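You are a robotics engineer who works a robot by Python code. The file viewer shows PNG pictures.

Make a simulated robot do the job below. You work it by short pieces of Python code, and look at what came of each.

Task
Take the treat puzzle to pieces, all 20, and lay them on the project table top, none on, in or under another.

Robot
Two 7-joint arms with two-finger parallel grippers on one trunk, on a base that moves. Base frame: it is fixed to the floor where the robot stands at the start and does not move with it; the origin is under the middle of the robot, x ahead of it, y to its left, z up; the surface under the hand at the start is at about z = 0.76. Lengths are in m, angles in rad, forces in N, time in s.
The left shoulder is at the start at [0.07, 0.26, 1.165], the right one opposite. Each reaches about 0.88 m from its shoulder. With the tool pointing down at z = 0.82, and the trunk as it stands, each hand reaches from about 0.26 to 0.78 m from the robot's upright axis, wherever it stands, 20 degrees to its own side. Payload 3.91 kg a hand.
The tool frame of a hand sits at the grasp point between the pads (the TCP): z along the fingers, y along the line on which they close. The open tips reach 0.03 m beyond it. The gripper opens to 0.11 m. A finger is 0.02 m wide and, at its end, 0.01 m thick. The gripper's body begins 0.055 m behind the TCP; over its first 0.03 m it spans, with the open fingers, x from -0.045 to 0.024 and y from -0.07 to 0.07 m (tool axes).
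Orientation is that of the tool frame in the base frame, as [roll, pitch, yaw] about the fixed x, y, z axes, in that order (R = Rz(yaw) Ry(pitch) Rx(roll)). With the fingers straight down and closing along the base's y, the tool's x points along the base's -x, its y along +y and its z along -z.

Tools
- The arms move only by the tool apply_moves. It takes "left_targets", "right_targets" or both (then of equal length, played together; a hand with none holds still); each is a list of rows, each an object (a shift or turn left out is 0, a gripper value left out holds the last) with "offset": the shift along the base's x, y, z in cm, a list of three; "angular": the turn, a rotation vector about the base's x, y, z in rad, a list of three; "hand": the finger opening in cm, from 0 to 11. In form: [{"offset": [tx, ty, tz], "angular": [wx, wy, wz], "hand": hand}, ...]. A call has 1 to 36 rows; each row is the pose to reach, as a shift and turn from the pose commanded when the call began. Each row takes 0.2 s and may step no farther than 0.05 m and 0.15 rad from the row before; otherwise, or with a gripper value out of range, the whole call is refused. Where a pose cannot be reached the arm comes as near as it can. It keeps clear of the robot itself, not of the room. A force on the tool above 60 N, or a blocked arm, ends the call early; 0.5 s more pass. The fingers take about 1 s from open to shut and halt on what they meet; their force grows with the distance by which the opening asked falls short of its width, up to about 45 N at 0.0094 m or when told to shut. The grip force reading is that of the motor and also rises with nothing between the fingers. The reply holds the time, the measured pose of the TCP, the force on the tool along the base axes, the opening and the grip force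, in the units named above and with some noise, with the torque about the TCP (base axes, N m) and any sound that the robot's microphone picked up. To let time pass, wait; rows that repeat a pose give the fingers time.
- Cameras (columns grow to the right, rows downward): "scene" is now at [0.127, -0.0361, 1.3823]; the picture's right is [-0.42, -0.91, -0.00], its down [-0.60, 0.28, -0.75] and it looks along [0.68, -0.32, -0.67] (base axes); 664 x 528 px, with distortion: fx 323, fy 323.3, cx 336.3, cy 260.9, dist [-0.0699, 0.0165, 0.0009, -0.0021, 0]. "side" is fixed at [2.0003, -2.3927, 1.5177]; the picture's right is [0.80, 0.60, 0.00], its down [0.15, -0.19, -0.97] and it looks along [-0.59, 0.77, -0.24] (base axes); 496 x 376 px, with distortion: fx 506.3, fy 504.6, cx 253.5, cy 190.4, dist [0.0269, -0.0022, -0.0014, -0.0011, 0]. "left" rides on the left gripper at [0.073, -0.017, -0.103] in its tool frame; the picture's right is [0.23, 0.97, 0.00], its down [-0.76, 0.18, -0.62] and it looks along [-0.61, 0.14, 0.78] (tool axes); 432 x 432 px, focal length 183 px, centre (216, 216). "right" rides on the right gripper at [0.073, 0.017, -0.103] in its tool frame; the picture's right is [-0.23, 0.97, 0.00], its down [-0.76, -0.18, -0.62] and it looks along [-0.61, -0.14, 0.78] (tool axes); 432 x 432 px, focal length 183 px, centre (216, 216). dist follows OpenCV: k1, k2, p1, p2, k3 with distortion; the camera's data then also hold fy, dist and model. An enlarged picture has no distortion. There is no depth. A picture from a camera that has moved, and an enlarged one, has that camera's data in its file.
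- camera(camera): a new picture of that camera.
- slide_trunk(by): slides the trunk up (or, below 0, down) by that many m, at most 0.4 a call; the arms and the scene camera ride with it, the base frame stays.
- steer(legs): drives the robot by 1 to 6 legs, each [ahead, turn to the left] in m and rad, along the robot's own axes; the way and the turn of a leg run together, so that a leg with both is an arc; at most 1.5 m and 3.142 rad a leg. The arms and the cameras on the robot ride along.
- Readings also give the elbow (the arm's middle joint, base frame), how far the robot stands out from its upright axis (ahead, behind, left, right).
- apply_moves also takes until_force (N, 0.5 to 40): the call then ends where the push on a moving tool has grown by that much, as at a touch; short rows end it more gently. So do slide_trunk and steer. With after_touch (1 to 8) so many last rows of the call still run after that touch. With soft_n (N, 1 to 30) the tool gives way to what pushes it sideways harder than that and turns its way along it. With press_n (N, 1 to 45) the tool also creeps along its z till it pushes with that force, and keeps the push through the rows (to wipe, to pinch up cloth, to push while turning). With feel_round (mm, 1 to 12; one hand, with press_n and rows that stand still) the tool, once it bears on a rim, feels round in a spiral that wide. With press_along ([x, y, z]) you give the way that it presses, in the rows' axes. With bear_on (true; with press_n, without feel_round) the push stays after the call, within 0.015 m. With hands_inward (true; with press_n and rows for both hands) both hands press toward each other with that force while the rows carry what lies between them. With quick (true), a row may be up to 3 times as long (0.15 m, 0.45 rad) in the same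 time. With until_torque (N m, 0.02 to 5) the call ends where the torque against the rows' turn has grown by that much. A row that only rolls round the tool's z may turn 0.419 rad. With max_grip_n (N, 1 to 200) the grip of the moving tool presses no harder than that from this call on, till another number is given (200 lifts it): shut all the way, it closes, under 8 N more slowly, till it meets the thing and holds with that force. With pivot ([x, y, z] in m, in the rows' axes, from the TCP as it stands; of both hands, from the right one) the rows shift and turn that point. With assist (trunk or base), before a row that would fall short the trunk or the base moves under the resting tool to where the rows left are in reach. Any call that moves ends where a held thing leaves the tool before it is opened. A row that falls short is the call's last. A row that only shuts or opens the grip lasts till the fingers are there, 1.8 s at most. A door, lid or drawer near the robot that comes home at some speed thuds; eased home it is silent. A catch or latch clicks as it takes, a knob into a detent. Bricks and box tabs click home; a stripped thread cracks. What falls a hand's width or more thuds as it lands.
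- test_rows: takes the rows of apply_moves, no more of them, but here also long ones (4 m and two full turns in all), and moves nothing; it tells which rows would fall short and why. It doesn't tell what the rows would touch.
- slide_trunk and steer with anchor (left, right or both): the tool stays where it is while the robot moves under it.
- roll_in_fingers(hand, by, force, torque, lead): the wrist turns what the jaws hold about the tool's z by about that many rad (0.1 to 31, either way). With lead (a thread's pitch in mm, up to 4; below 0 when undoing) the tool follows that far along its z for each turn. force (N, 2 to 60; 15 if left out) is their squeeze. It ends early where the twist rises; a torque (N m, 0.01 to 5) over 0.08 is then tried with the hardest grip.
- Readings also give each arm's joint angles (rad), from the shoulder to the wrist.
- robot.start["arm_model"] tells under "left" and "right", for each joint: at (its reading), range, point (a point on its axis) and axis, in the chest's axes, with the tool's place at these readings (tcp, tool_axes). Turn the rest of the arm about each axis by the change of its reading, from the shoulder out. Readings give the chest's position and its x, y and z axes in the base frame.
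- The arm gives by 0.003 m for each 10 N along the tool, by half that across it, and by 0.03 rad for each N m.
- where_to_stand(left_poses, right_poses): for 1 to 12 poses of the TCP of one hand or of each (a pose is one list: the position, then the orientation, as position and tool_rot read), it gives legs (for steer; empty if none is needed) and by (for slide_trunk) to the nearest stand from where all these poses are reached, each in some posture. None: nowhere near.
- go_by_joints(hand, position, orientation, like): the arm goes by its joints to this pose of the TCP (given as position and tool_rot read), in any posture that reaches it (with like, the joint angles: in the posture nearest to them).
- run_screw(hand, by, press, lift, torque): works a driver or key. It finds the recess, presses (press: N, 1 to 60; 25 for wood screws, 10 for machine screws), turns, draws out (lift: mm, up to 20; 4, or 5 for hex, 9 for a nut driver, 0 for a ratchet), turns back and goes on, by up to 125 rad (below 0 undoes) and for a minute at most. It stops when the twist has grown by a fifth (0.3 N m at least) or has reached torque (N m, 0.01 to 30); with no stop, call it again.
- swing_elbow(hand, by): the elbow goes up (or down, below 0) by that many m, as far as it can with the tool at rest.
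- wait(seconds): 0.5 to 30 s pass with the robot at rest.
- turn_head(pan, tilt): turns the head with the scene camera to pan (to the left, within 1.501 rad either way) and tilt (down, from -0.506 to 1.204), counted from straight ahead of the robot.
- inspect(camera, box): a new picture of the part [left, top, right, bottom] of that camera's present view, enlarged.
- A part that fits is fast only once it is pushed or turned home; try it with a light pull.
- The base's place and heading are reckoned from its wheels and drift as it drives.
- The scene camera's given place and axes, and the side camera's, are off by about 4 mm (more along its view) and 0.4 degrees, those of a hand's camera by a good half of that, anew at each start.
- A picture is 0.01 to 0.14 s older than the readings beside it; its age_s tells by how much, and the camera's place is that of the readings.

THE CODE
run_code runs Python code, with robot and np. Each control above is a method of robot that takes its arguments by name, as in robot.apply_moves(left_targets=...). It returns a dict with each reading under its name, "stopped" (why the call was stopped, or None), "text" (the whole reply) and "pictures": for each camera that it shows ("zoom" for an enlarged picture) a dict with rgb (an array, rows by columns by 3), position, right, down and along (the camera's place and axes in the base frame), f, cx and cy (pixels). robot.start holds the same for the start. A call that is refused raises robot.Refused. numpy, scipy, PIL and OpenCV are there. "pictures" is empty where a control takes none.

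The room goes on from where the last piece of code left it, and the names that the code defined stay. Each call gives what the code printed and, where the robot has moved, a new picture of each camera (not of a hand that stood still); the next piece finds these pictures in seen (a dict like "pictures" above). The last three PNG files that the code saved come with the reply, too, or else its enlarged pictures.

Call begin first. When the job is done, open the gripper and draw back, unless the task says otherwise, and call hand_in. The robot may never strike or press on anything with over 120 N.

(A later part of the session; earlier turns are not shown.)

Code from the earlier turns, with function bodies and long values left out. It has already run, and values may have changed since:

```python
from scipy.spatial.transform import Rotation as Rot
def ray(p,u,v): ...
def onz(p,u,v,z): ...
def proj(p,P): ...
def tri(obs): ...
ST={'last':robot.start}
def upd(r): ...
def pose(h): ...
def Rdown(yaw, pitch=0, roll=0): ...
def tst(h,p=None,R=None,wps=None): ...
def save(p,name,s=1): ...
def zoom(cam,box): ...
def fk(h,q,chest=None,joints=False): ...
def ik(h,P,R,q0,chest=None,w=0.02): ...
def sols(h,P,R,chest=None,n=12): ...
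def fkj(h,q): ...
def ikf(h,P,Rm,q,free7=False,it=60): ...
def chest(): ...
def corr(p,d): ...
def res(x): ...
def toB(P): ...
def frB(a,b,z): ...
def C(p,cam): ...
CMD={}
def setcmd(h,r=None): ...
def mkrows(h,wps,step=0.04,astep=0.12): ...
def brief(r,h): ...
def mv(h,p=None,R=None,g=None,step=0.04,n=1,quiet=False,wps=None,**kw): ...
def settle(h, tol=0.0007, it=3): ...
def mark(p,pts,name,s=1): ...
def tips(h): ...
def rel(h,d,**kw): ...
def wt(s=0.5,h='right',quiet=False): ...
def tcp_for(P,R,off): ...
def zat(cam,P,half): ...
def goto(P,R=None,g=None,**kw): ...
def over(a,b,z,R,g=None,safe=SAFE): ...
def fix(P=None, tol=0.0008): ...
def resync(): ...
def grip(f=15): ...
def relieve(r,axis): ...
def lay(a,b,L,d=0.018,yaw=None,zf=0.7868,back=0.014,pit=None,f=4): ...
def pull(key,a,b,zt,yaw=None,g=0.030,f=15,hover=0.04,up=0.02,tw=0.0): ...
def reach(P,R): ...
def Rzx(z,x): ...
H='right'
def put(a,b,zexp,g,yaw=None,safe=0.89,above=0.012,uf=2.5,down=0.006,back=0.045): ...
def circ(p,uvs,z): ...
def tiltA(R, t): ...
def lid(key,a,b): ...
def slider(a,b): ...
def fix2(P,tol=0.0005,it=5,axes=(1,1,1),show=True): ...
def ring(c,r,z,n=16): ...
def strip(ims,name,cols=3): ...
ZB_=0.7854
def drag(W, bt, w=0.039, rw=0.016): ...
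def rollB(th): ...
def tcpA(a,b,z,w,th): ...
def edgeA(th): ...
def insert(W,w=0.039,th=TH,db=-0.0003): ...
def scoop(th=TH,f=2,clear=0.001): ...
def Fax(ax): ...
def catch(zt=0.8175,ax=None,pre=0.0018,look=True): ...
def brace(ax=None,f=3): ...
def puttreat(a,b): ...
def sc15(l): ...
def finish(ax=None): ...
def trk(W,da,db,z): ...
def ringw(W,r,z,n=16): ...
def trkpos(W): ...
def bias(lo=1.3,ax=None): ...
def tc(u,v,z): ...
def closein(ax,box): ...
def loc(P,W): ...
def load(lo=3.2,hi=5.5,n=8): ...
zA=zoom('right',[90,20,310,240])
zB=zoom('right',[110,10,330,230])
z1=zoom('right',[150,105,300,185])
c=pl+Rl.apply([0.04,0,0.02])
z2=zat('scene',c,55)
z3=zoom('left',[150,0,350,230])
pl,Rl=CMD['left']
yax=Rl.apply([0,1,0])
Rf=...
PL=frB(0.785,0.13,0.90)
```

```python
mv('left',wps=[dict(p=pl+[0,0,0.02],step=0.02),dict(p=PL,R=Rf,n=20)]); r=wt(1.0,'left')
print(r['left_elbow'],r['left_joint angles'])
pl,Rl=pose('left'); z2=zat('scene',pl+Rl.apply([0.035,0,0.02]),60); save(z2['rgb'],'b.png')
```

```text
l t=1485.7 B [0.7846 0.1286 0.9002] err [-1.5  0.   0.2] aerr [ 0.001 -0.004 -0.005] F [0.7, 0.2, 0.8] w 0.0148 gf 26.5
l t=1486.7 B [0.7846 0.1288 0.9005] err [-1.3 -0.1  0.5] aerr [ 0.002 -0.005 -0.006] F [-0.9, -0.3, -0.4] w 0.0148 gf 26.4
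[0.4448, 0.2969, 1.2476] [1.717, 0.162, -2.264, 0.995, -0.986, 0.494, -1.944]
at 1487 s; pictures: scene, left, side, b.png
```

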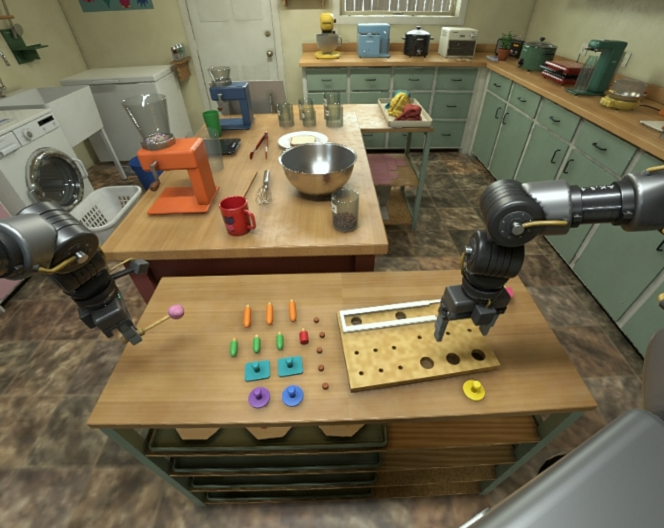

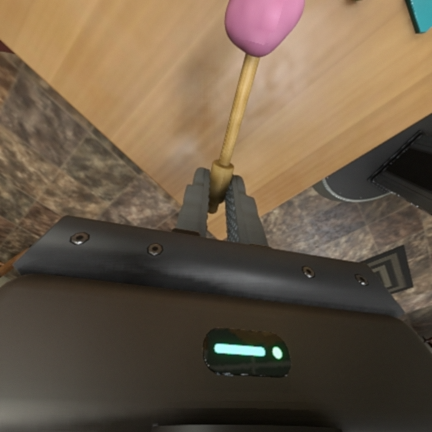

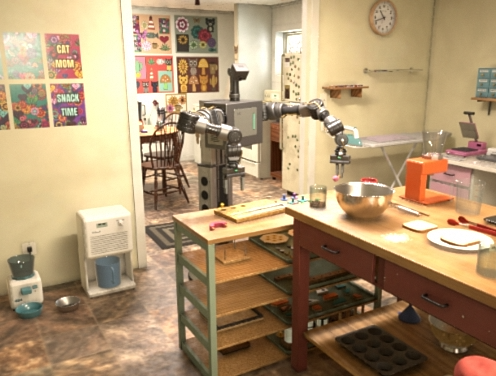

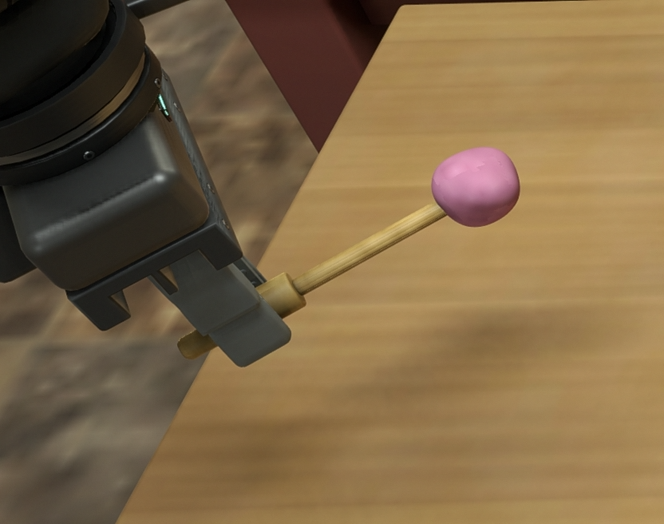

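```python
mv('left',frB(0.785,0.15,0.83),step=0.015,quiet=True); mv('left',frB(0.785,0.15,0.802),step=0.005,quiet=True); wt(0.5,'left')
r=rel('left',[0,0,-0.015],step=0.0007,until_force=2.0,quiet=True); r=wt(0.5,'left'); print(r['left_moment'])
pl,Rl=pose('left'); z2=zat('scene',pl+Rl.apply([0.035,0,0.02]),45); save(z2['rgb'],'b.png')
```

```text
l t=1490.3 B [0.7839 0.1494 0.8012] err [-0.9 -0.9 -0.8] aerr [ 0.002 -0.004 -0.005] F [-0.7, 1.0, 0.5] w 0.0148 gf 26.1
l t=1493.7 B [0.7838 0.1487 0.7917] err [-1.6 -0.8  0. ] aerr [ 0.001 -0.004 -0.006] F [0.8, 0.4, 1.0] w 0.0148 gf 25.9
   >> stopped in row 14 (left hand): the force on the tool changed by as much as was asked; the commanded pose now lies on the row's line, as far along as the tool got
l t=1494.2 B [0.7838 0.1487 0.7917] err [-1.6 -0.8  0. ] aerr [ 0.001 -0.004 -0.006] F [-1.0, 1.5, 0.9] w 0.0148 gf 25.9
[-0.03, -0.02, -0.03]
at 1494 s; pictures: scene, left, side, b.png
```

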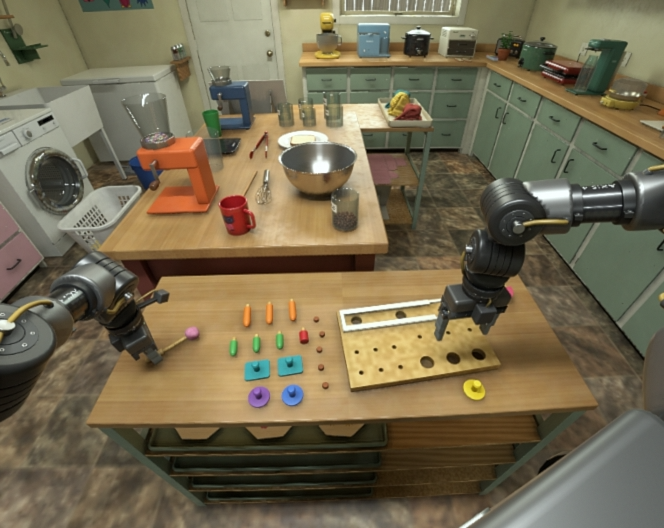

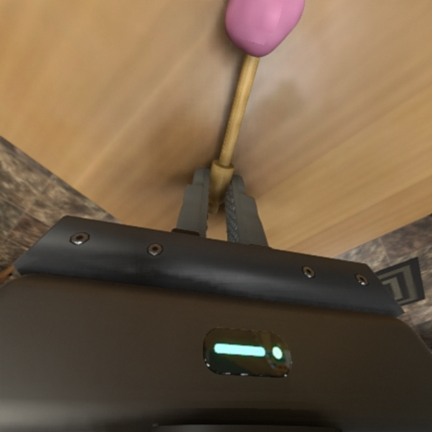

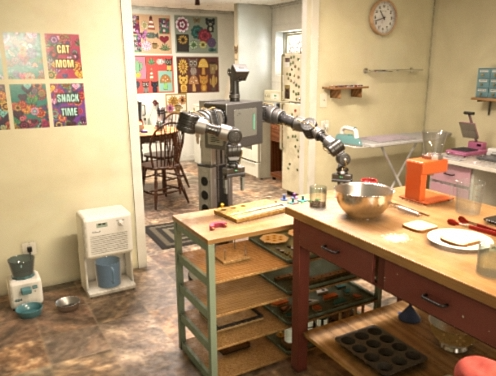

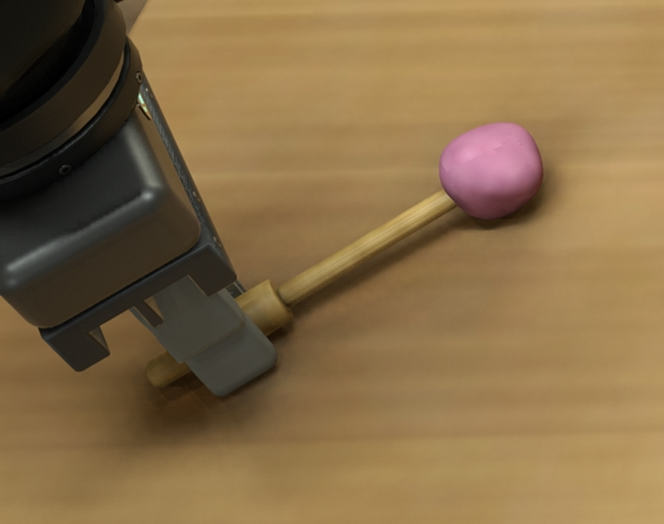

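```python
cpt=pl+Rl.apply([0.035,0,0.02]); ims=[]
mv('left',g=0.019,n=5,quiet=True); wt(1.5,'left'); ims.append(zat('scene',cpt,45))
mv('left',g=0.03,n=4,quiet=True); wt(2.0,'left'); ims.append(zat('scene',cpt,45))
wt(3.0,'left',quiet=True); ims.append(zat('scene',cpt,45))
strip(ims,'z.png',2)
```

```text
l t=1497.8 B [0.7838 0.1487 0.7921] err [-1.6 -0.8  0.4] aerr [ 0.003 -0.003 -0.004] F [0.4, -0.1, -0.3] w 0.0192 gf 0.1
l t=1501.0 B [0.7838 0.1489 0.7919] err [-1.4 -0.9  0.2] aerr [ 0.003 -0.003 -0.004] F [-0.2, 0.0, 0.0] w 0.0303 gf 0.1
at 1504 s; pictures: scene, left, side, z.png
```

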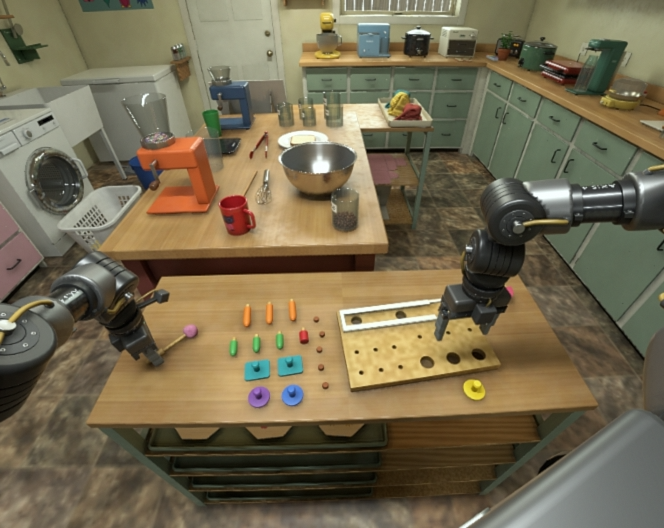

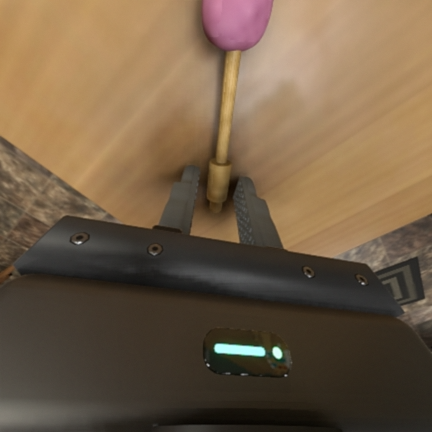

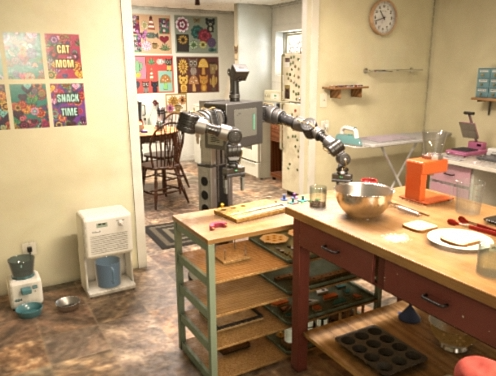

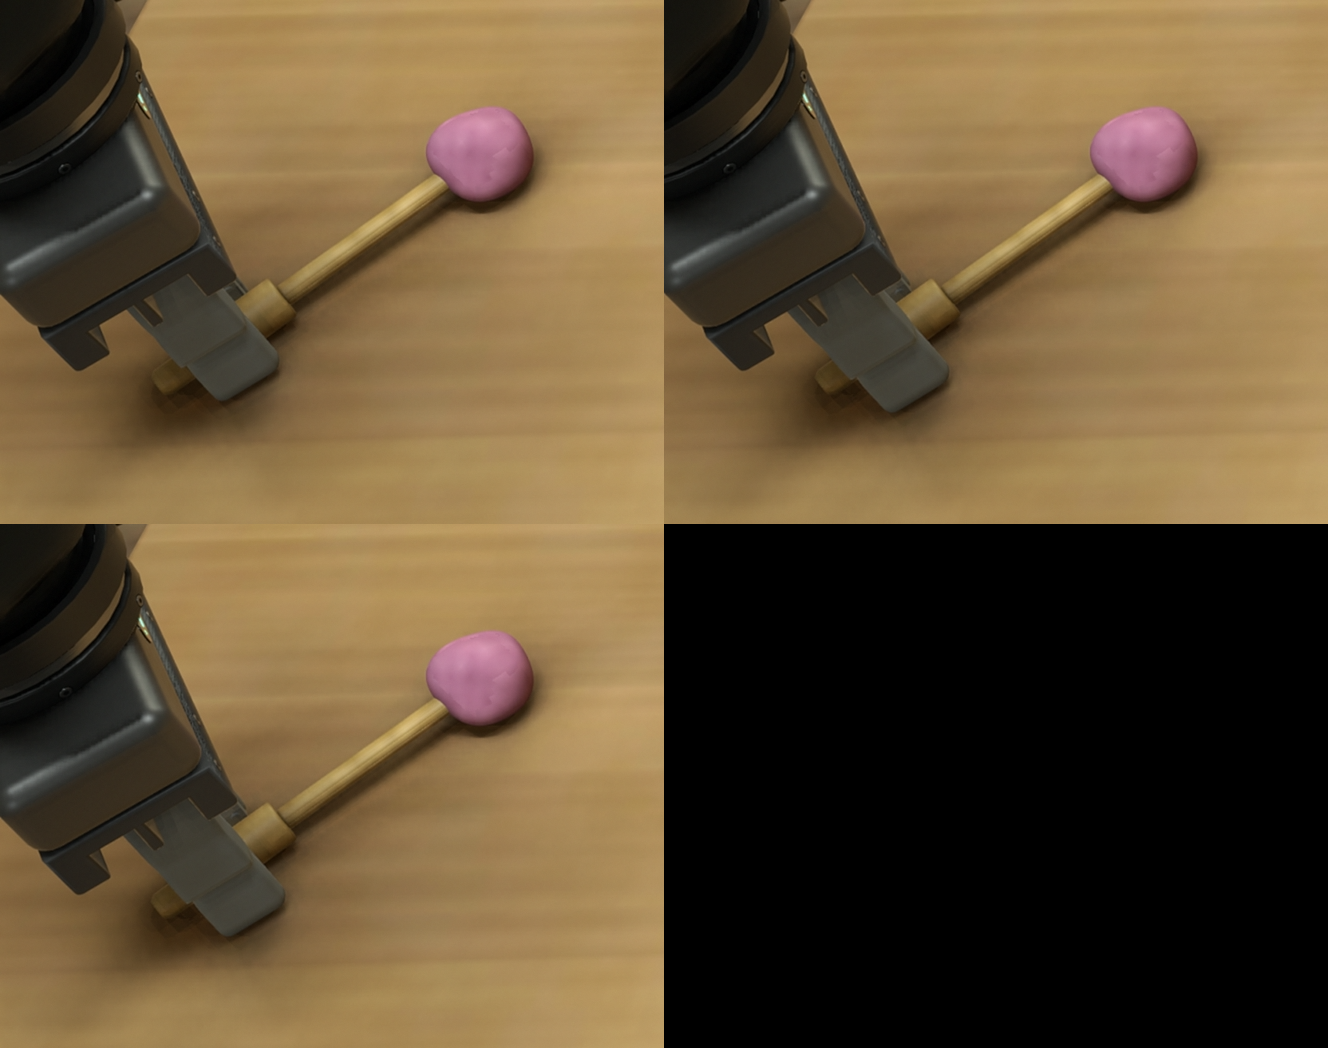

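```python
mv('left',g=0.05,n=3,quiet=True); rel('left',[0,0,0.05],step=0.012,quiet=True)
mv('left',wps=[dict(p=CMD['left'][0]+[0,0,0.08],step=0.03,g=0.09)],quiet=True); wt(1.0,'left')
zl=zoom('left',[110,20,330,240])
z1=zoom('scene',[130,280,350,420]); z2=zoom('scene',[320,270,540,420])
save(zl['rgb'],'a.png'); save(z1['rgb'],'b.png'); save(z2['rgb'],'c.png')
```

```text
l t=1508.7 B [0.7841 0.1478 0.9242] err [-2.4 -0.3  2.5] aerr [ 0.003 -0.003 -0.004] F [-0.2, 0.6, -0.3] w 0.0902 gf 0.1
at 1509 s; pictures: scene, left, side, a.png, b.png, c.png
```

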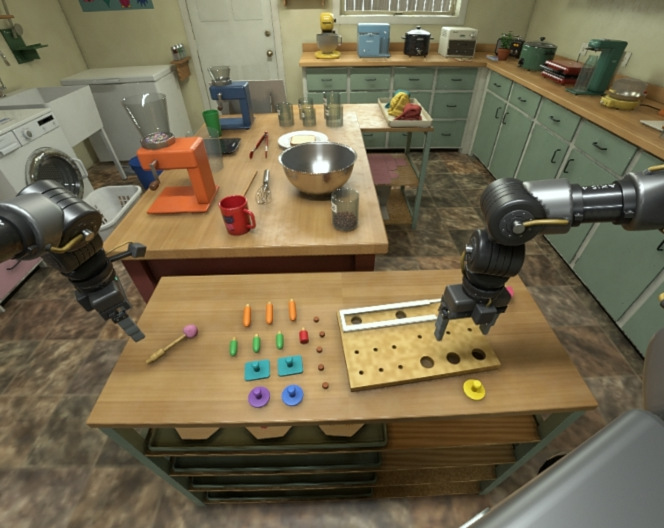

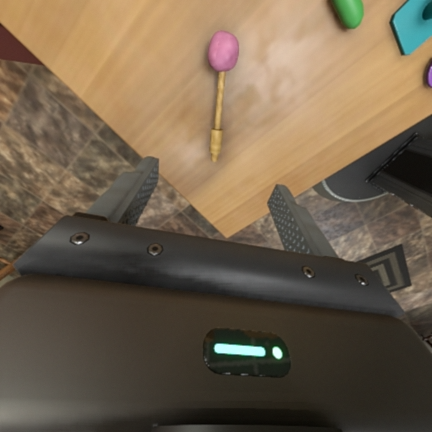

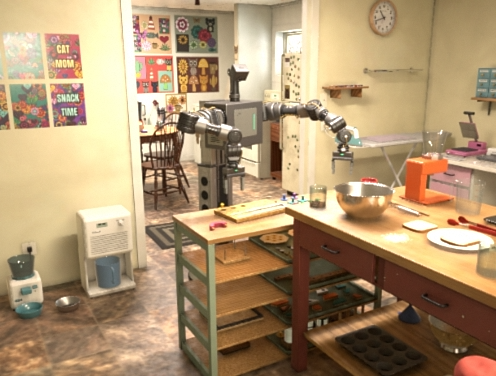

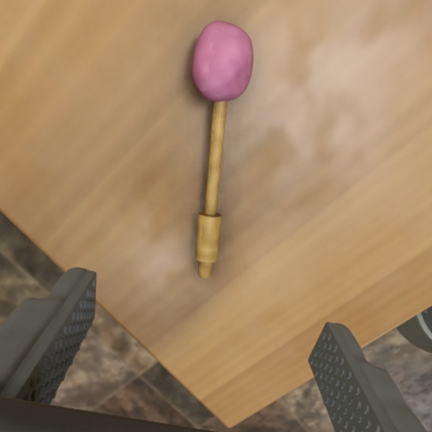

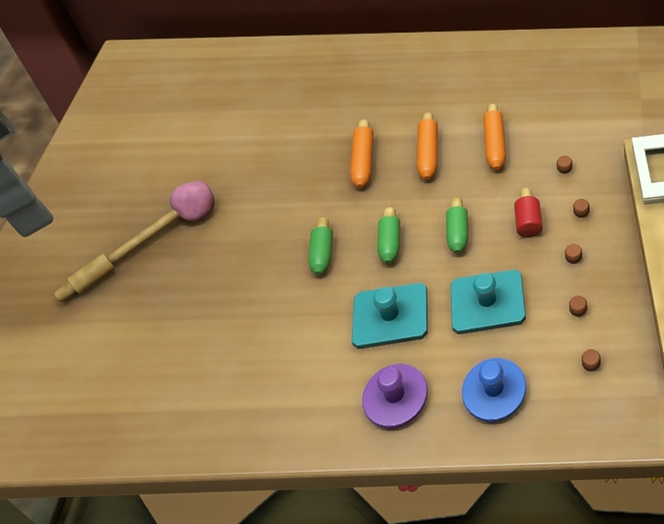

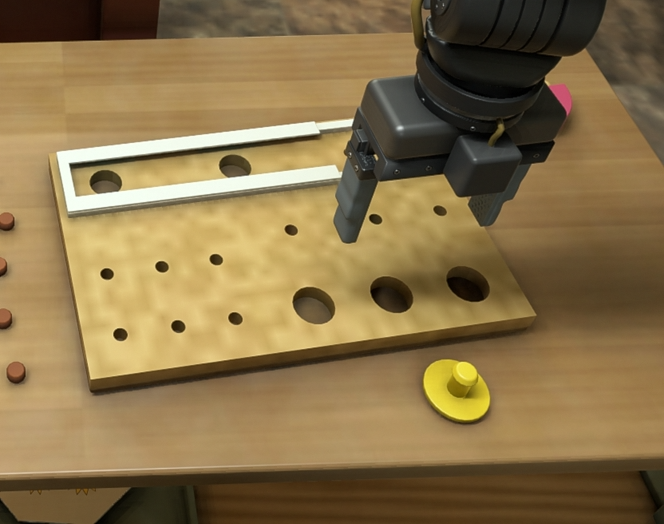

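```python
ims=[]
for (a,b) in [(0.16,0.0),(0.06,0.005)]:
    mv(H,frB(a+0.012,b,0.87),step=0.03,quiet=True); wt(0.8,quiet=True)
    ims.append(zat('right',frB(a,b+0.075,ZB_),45))
mv(H,frB(0.075,0.08,0.88),step=0.03,quiet=True); wt(0.8,quiet=True)
ims.append(zat('right',frB(0.065,0.157,ZB_),60))
mv(H,frB(-0.06,0.09,0.90),step=0.03,quiet=True); wt(0.8,quiet=True)
ims.append(zat('right',frB(-0.105,0.19,0.77),70))
strip(ims,'z.png',2)
```

```text
at 1517 s; pictures: scene, right, side, z.png
```

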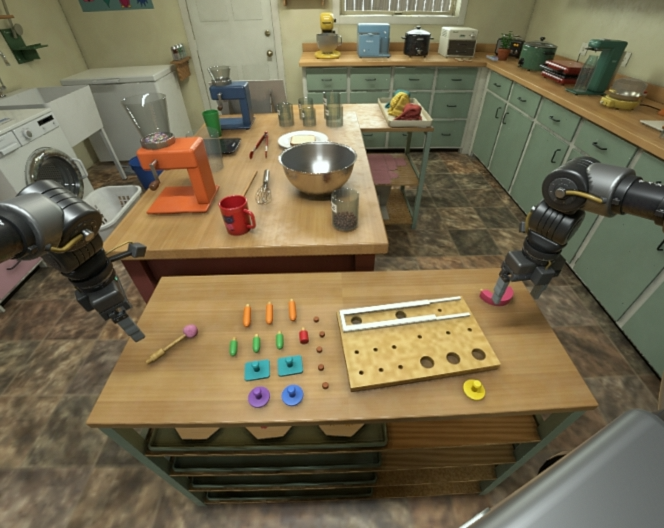

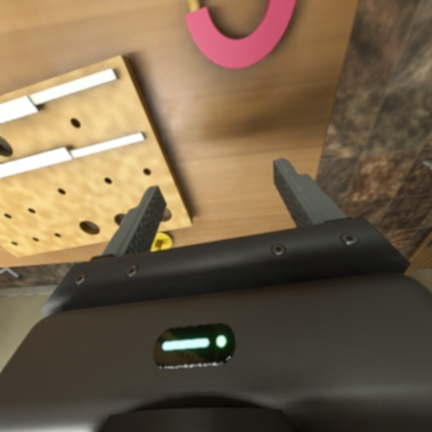

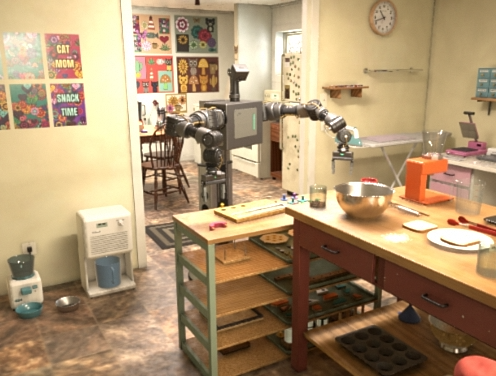

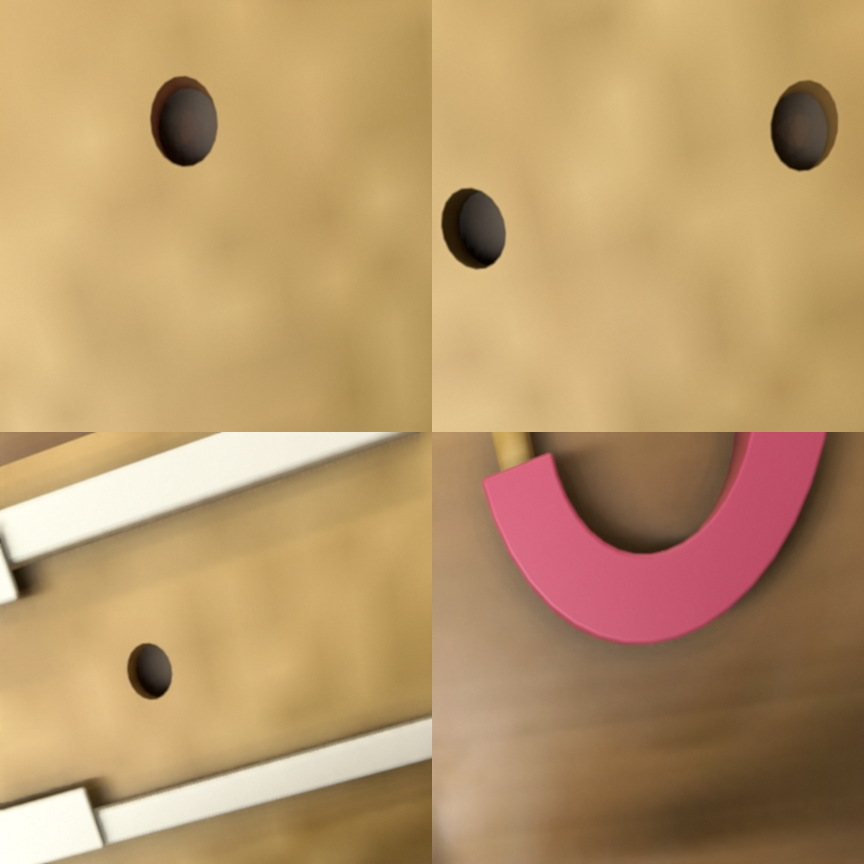

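```python
pr=CMD['right'][0]; pl=CMD['left'][0]
wr=[dict(p=pr+[0,0,0.10],step=0.03,g=0.10),dict(p=[0.33,-0.55,1.02],step=0.03)]
wl=[dict(p=pl+[0,0,0.08],step=0.03,g=0.10),dict(p=[0.52,0.33,1.02],step=0.03)]
tst('right',wps=wr); tst('left',wps=wl); print(pr,pl)
```

```text
right hand would fall short: row 5, 6, 7, 8 (row 5: joint 3, 5 at its end (1 is at the shoulder); short by 0.009 m and 0.0 rad; another posture of the arm reaches the last pose; with assist the robot looks for a place from which the rows are in reach)
every row is in reach
[ 0.4084 -0.612   0.9   ] [0.6893 0.1872 0.9217]
at 1517 s; pictures: scene, side
```

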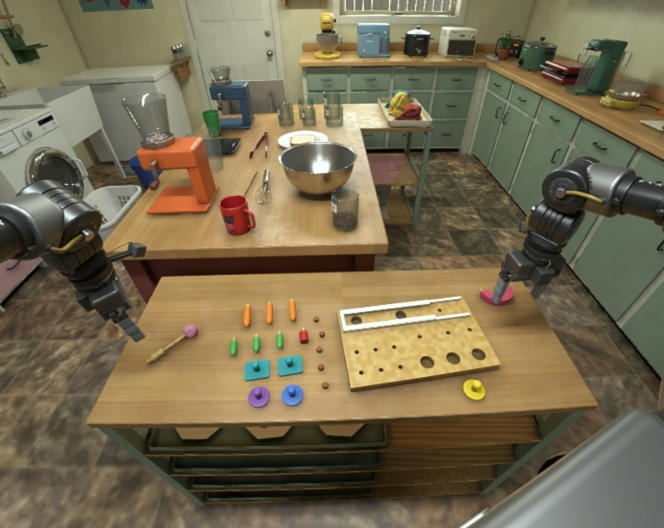

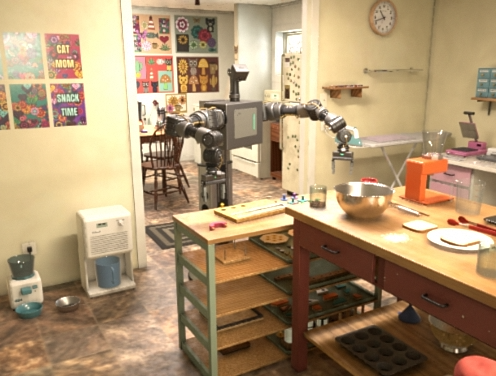

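```python
wr=[dict(p=pr+[0,0,0.10],step=0.03,g=0.10)]
tst('right',wps=wr)
mv('right',wps=wr); mv('left',wps=wl); wt(5.0)
z1=zoom('scene',[130,270,350,420]); z2=zoom('scene',[320,265,540,420]); z3=zoom('scene',[90,70,450,270])
save(z1['rgb'],'a.png'); save(z2['rgb'],'b.png')
s0=robot.start['pictures']['scene']['rgb']; s1=robot.camera(camera='scene')['pictures']['scene']['rgb']
strip([s0,s1],'c.png',2)
```

```text
every row is in reach
r t=1517.9 B [-0.0596  0.0938  1.001 ] err [ 3.7 -0.6  1. ] aerr [ 0.001 -0.005 -0.005] F [-0.1, 0.5, 0.6] w 0.1 gf 0.0
l t=1520.7 B [ 0.8766 -0.0518  1.0221] err [-1.2 -1.2  2.1] aerr [ 0.003 -0.005 -0.004] F [0.0, 0.4, 0.8] w 0.1001 gf 0.1
r t=1525.7 B [-0.0593  0.0932  0.9993] err [ 3.2 -0.1 -0.7] aerr [ 0.001 -0.005 -0.003] F [-0.9, -0.4, -0.3] w 0.1 gf 0.0
at 1526 s; pictures: scene, right, left, side, a.png, b.png, c.png
```

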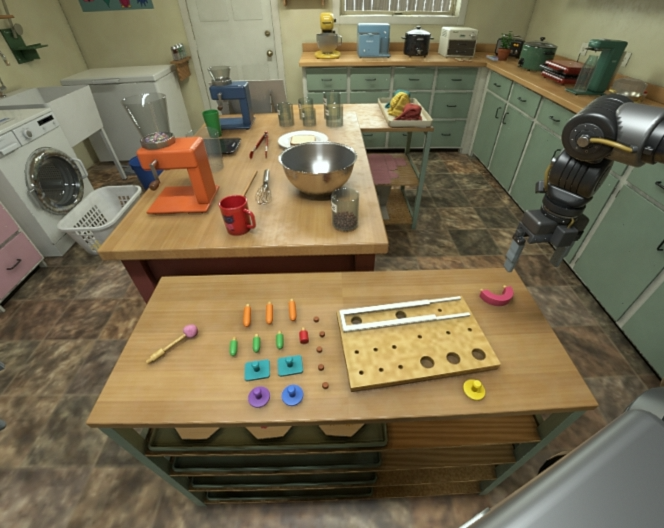

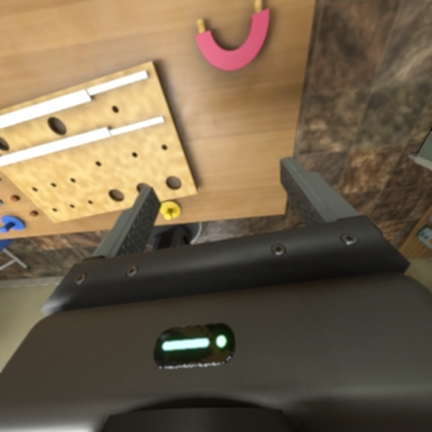

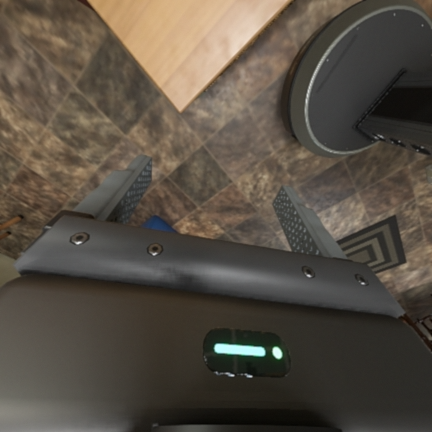

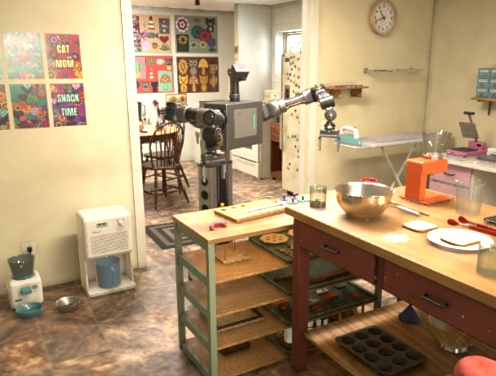

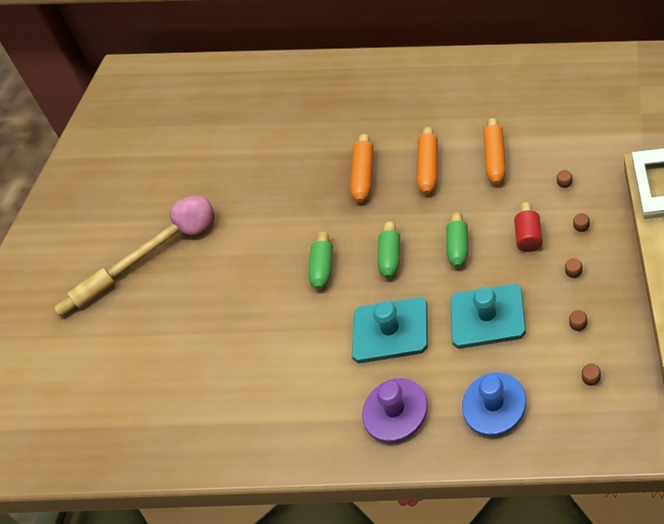

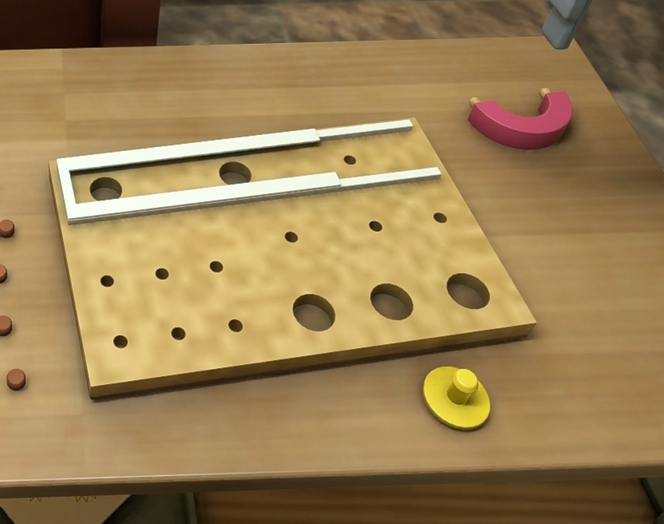

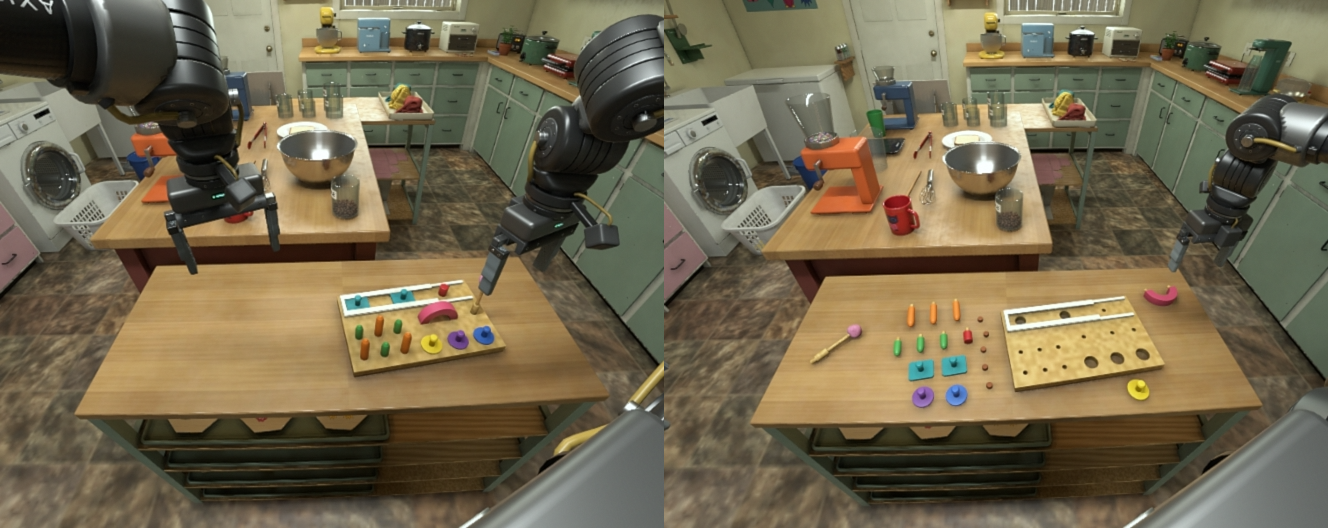

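Request:
hand_in()

```text
Handed in.
```

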